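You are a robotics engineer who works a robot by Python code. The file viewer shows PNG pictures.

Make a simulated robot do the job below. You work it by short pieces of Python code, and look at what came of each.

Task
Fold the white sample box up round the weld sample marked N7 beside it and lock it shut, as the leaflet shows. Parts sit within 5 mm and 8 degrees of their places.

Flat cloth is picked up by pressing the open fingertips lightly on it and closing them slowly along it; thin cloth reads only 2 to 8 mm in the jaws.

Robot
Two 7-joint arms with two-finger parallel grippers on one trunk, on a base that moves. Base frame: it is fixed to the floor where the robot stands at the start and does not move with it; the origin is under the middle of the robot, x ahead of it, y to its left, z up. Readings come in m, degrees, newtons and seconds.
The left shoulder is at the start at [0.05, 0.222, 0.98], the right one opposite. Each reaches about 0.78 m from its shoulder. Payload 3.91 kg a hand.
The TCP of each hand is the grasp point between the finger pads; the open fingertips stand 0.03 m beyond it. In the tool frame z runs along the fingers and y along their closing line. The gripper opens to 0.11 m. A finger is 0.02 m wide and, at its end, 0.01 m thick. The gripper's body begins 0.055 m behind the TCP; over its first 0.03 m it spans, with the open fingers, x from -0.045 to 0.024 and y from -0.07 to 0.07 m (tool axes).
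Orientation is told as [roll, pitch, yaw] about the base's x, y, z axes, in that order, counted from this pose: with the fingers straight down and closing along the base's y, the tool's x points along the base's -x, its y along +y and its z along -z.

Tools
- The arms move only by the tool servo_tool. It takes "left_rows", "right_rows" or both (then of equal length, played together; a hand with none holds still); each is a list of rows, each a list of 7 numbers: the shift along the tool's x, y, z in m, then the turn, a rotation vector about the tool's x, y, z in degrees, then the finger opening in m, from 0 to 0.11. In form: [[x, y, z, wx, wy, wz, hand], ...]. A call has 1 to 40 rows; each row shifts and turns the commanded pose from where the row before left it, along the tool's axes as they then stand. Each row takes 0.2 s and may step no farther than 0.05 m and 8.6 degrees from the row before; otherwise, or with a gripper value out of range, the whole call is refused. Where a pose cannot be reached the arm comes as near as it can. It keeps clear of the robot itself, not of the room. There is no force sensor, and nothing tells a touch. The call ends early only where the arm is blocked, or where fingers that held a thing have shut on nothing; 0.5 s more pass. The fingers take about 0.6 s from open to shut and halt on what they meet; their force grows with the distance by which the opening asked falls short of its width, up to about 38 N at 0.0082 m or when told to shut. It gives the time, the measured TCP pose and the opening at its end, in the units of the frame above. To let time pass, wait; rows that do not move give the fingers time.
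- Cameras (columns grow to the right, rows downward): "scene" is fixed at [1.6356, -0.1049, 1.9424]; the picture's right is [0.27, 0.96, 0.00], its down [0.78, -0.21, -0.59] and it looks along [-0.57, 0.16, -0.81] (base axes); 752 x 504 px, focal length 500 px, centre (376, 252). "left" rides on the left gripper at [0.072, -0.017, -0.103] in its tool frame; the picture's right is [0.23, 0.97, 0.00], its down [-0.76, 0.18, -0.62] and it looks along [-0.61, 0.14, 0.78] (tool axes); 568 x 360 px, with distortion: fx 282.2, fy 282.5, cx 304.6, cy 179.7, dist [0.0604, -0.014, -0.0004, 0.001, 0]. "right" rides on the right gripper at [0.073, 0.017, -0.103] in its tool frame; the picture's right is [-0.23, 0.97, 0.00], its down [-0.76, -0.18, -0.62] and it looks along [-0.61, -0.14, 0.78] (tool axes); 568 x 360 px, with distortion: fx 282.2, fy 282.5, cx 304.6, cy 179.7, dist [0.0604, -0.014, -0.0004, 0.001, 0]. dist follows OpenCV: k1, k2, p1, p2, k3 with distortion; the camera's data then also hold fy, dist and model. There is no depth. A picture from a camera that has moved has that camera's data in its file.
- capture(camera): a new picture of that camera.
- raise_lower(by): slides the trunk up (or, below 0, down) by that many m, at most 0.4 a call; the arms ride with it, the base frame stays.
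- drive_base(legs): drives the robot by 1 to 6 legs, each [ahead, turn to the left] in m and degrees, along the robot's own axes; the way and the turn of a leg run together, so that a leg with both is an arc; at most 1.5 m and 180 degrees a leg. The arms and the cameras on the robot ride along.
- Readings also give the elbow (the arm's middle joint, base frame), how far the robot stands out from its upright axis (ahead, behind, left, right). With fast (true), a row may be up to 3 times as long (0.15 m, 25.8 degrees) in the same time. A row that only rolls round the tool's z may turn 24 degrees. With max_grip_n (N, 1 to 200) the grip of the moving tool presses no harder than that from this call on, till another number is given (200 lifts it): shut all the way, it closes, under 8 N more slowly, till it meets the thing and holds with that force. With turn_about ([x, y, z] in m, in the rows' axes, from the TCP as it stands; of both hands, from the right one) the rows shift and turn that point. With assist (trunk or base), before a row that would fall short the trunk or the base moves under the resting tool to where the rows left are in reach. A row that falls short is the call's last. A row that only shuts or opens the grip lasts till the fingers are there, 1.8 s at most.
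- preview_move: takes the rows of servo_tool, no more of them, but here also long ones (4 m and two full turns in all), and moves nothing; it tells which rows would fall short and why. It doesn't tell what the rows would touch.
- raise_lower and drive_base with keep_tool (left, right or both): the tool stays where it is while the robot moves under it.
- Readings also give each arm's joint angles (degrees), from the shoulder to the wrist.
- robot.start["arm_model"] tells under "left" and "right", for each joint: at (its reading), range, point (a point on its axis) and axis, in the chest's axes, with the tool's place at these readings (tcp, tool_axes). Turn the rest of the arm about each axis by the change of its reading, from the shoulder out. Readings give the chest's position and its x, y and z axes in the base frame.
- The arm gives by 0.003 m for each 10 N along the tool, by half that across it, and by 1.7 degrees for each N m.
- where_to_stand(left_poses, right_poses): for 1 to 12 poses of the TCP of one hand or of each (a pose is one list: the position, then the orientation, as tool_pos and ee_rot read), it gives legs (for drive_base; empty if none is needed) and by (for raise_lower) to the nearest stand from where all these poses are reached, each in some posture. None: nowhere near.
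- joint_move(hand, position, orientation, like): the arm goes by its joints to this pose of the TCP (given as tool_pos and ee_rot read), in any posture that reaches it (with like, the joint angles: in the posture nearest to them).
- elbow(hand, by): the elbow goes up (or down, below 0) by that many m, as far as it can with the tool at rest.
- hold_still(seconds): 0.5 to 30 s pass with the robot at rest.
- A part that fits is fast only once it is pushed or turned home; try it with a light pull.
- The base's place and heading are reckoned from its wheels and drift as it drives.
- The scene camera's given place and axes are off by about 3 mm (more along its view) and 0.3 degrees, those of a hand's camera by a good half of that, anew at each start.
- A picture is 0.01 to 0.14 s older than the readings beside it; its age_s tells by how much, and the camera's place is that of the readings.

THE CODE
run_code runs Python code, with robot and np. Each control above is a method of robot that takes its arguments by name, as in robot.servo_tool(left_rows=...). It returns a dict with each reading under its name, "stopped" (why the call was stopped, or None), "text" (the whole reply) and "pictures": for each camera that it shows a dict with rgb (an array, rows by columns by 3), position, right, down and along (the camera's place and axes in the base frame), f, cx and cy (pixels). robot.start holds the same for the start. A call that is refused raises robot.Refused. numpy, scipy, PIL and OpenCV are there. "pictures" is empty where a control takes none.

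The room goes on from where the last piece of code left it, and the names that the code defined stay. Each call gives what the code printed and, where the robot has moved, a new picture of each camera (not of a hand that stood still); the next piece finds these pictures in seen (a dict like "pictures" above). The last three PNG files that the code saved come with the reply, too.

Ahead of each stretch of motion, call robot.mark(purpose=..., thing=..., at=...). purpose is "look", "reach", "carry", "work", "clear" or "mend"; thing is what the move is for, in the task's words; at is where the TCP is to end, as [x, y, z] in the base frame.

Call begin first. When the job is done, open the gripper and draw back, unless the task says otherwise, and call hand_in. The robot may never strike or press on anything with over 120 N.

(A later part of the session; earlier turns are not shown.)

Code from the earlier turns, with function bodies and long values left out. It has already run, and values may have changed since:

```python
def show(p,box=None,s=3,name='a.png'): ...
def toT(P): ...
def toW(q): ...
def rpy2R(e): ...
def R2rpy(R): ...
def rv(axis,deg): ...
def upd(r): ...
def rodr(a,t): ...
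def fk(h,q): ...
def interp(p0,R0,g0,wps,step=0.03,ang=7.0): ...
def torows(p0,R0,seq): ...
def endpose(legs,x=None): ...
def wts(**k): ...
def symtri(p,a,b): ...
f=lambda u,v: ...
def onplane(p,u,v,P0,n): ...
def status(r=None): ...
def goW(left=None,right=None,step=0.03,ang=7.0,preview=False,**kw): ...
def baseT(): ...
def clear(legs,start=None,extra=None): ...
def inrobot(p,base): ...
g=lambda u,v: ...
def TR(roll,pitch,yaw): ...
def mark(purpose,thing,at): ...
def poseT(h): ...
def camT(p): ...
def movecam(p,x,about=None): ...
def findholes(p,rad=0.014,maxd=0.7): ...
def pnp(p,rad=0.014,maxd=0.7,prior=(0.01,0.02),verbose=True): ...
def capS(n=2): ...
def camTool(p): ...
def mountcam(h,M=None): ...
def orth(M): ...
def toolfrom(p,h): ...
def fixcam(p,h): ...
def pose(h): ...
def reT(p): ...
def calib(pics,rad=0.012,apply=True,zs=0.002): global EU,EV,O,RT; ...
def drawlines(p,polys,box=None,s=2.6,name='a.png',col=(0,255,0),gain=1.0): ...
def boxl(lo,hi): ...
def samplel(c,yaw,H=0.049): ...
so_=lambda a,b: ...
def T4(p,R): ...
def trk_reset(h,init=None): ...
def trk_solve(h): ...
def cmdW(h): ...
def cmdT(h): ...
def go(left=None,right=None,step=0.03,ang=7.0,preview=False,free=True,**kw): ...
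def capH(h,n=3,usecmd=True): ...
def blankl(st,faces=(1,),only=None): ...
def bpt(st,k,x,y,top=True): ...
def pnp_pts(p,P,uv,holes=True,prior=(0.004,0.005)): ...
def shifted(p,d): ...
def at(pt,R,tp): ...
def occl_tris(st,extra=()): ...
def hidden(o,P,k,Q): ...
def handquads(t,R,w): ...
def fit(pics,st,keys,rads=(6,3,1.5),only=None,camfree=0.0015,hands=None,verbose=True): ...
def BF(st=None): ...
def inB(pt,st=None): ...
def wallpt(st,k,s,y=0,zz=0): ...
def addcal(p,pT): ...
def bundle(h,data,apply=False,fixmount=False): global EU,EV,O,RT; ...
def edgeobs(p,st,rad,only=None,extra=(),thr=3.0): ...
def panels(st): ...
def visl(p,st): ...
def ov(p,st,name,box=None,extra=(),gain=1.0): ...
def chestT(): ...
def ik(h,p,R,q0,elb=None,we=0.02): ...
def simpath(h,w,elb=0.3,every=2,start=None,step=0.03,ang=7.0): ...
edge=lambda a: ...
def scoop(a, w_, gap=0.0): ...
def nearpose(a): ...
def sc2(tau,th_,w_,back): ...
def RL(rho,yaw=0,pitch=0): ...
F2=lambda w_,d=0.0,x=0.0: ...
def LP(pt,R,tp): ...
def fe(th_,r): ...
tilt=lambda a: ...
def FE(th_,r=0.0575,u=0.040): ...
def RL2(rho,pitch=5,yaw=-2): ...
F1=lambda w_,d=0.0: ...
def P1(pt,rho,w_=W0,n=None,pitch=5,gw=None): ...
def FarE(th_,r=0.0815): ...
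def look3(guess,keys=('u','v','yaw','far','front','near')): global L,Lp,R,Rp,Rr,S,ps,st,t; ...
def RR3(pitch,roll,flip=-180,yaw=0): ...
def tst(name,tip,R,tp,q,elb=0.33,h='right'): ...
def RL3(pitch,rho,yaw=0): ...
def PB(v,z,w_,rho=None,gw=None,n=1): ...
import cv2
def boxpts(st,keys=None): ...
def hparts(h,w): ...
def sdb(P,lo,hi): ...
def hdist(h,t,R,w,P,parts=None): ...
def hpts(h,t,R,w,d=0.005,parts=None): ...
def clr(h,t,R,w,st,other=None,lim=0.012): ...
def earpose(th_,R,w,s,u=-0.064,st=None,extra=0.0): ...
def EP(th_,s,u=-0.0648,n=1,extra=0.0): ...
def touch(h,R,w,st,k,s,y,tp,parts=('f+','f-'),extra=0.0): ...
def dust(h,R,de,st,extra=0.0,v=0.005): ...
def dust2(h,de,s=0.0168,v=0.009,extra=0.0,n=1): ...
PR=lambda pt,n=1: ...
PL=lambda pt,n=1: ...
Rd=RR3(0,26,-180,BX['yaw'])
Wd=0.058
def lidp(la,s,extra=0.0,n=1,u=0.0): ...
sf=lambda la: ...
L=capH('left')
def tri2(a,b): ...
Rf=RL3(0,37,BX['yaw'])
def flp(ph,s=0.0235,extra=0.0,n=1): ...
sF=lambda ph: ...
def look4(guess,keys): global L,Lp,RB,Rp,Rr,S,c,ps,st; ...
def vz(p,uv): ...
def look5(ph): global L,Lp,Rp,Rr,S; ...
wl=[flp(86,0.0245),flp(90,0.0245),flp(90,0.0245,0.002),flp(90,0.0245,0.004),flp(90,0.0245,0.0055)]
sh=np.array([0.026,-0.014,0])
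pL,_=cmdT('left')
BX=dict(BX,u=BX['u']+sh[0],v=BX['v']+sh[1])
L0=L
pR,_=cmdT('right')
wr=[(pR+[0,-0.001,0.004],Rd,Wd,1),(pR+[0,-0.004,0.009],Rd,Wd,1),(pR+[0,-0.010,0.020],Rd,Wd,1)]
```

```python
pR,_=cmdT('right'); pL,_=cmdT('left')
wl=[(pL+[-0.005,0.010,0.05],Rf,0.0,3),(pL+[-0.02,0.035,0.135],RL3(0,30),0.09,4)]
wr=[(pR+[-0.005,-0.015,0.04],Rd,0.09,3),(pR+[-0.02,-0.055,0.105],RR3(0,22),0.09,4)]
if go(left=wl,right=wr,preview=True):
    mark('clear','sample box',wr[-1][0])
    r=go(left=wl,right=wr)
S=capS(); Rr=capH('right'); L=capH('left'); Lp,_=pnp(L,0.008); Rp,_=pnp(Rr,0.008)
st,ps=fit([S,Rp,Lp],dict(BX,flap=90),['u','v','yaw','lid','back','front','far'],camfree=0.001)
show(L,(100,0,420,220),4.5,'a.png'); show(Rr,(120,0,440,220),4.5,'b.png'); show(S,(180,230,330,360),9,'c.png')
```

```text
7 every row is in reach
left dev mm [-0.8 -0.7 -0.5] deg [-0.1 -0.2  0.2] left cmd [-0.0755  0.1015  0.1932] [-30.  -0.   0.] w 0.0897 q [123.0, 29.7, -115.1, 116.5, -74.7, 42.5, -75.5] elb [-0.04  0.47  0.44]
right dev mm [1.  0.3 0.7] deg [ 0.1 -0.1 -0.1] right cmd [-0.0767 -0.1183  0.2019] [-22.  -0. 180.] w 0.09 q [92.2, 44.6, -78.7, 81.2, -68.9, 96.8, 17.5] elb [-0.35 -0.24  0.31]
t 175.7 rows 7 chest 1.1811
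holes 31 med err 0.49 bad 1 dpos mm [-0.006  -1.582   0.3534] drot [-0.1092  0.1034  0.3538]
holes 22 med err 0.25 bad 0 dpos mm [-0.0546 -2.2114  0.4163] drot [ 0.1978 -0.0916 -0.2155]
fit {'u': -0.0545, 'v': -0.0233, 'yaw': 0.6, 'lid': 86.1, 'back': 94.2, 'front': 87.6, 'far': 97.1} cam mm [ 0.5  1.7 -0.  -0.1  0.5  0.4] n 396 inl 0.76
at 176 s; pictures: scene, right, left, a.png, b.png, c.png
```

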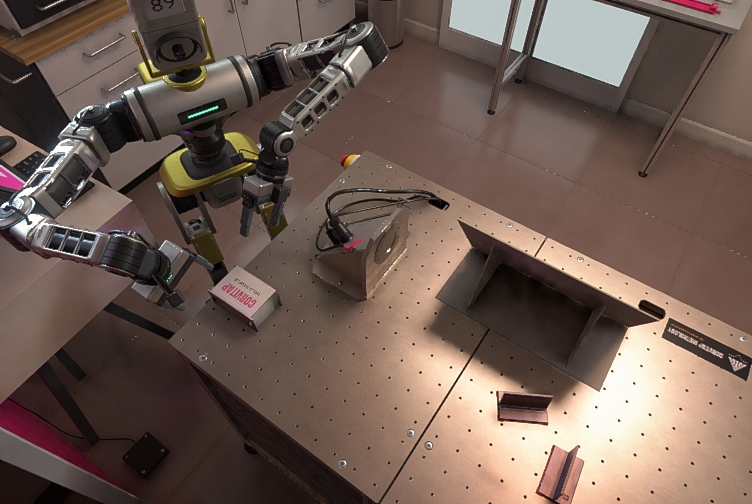

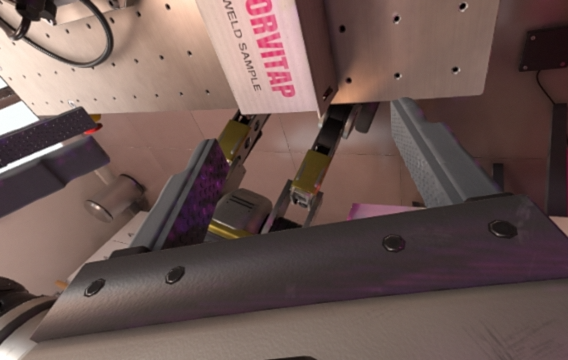

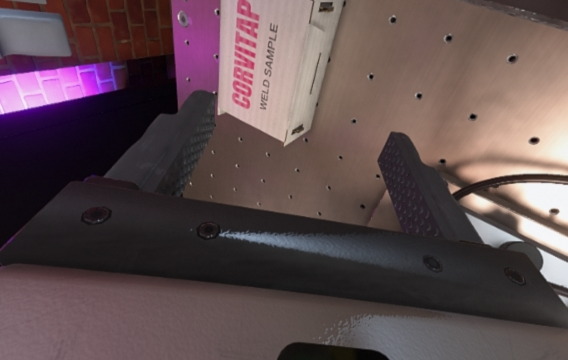

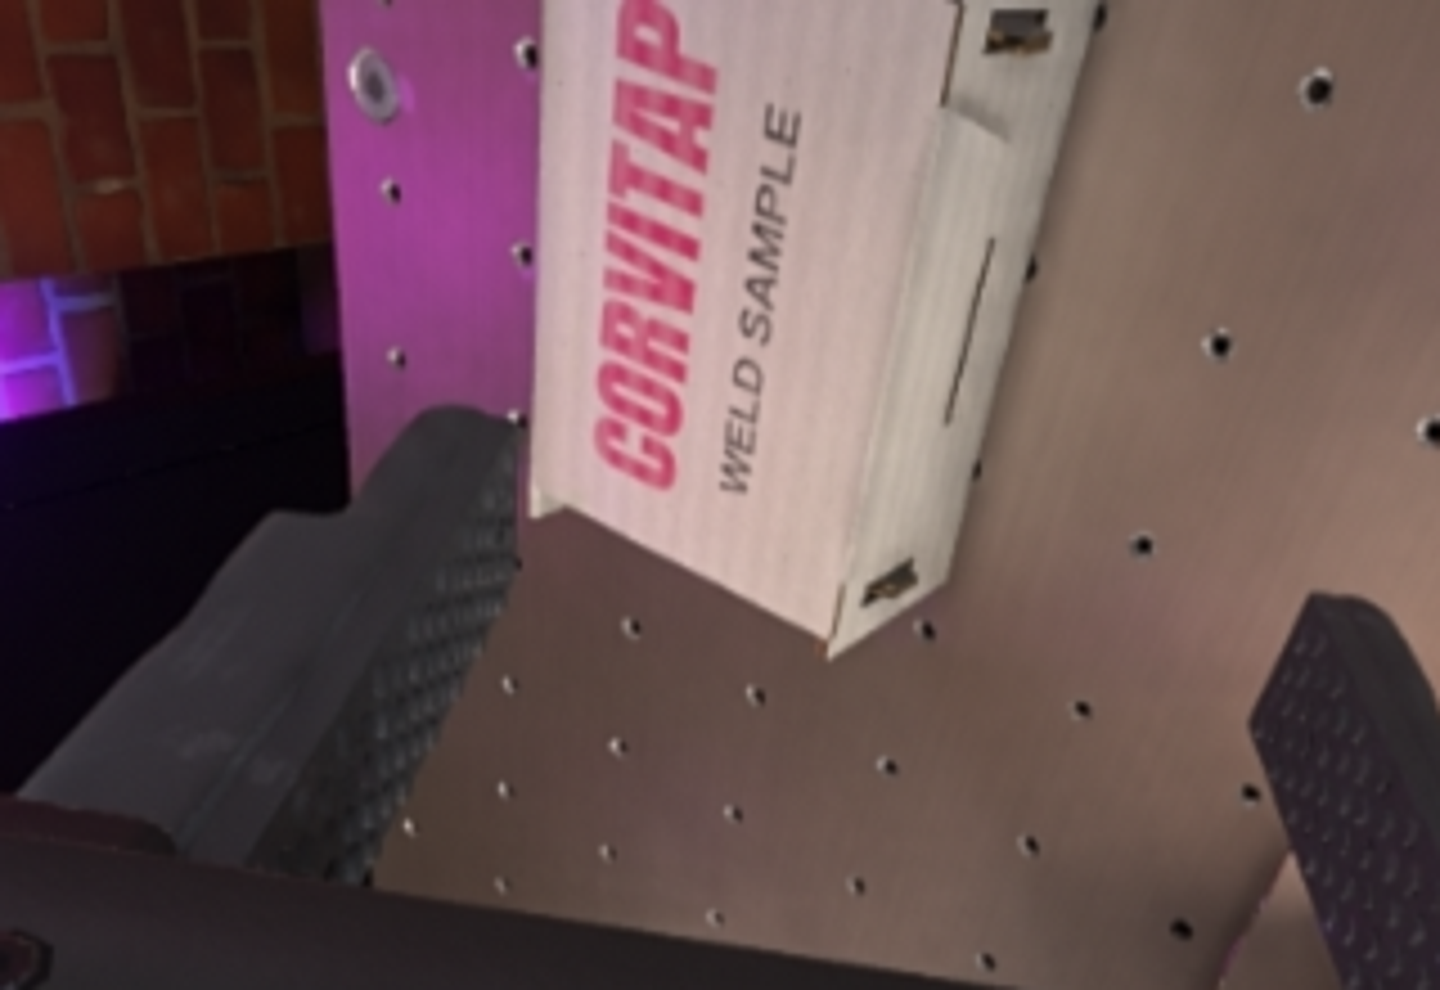

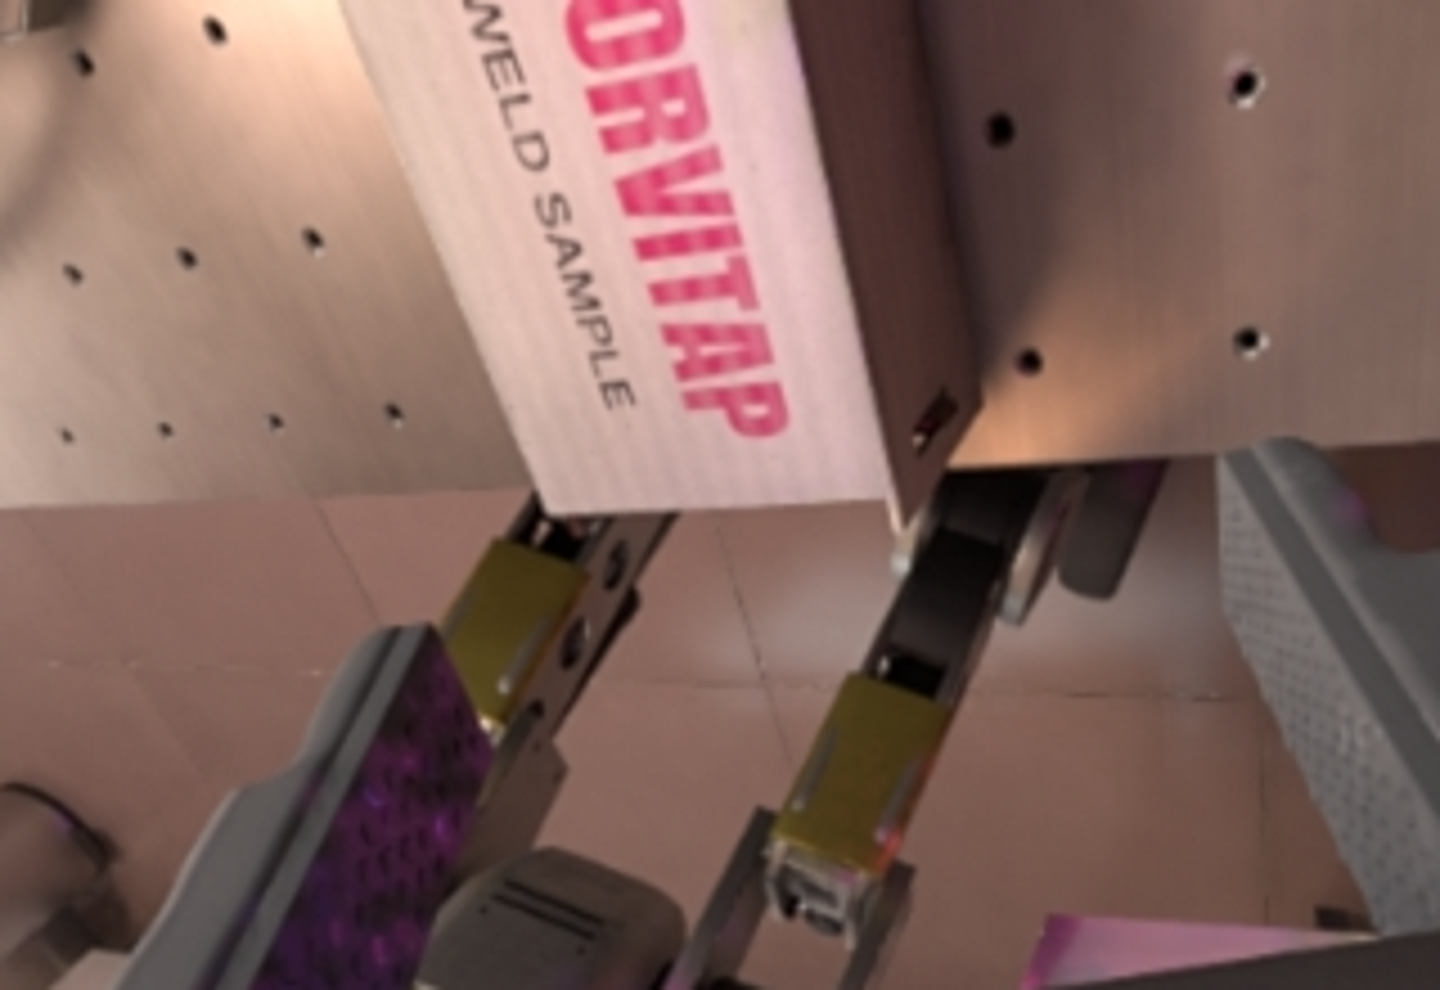

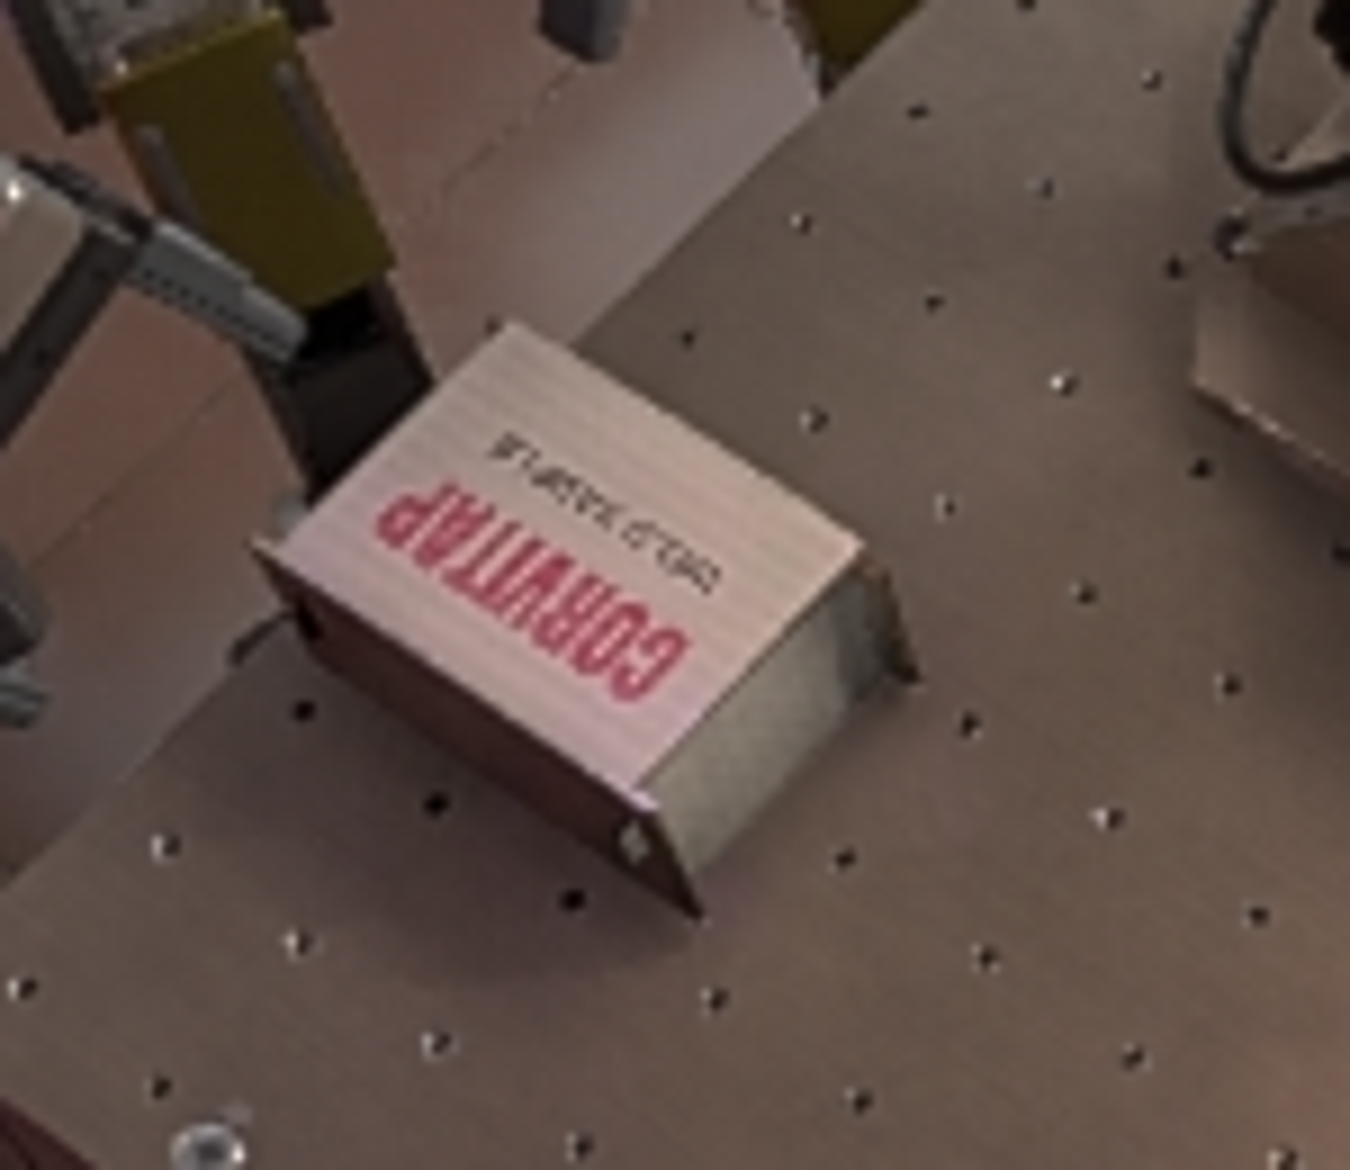

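```python
L0=L; S0=S
upd(robot.hold_still(seconds=4)); L=capH('left'); S=capS()
def shiftpx(a,b,box):
    g_=lambda p:cv2.cvtColor(p['rgb'],cv2.COLOR_RGB2GRAY).astype(np.float32)[box[1]:box[3],box[0]:box[2]]
    W=np.eye(2,3,dtype=np.float32); return cv2.findTransformECC(g_(a),g_(b),W,cv2.MOTION_TRANSLATION)[1][:,2].round(2)
print('lid print',shiftpx(L0,L,(228,10,285,115)),'flap and slot',shiftpx(L0,L,(305,15,328,100)),'table',shiftpx(L0,L,(360,10,470,110)))
show(L,(100,0,420,220),4.5,'a.png')
```

```text
lid print [ 0.9  -0.13] flap and slot [0.92 0.08] table [ 1.2  -0.07]
at 180 s; pictures: scene, a.png
```

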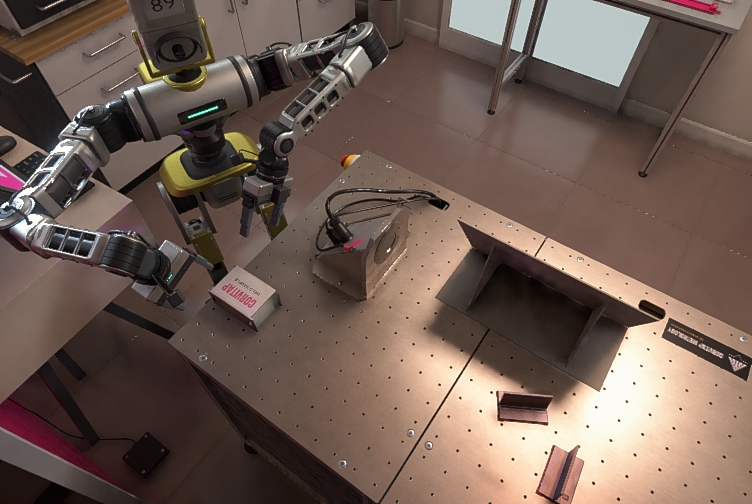

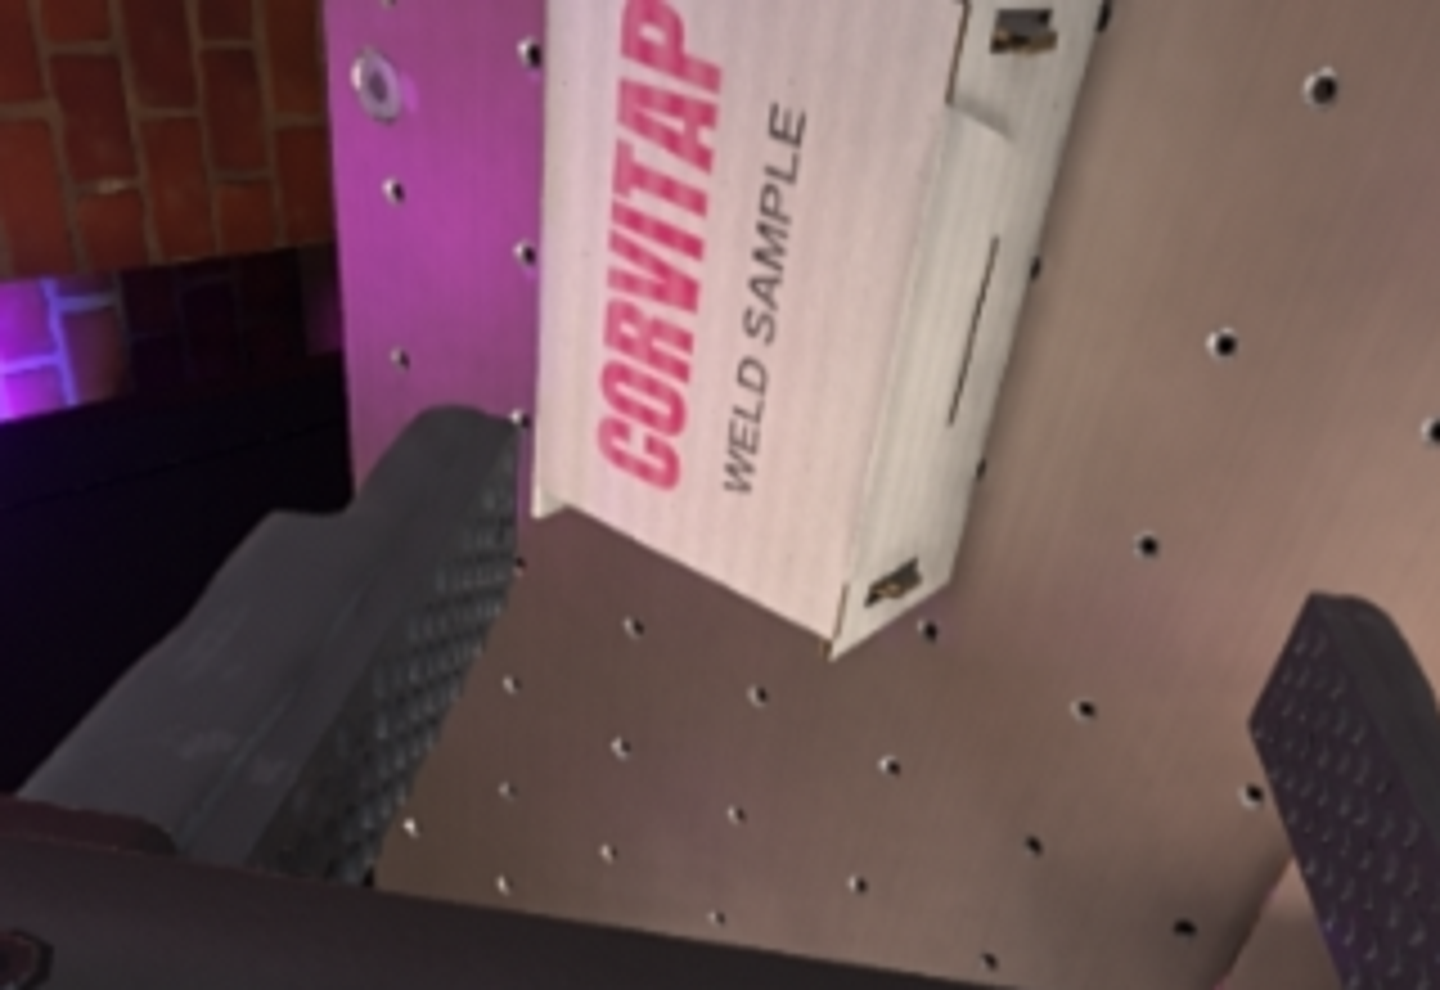

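Request:
hand_in()

```text
Handed in.
```

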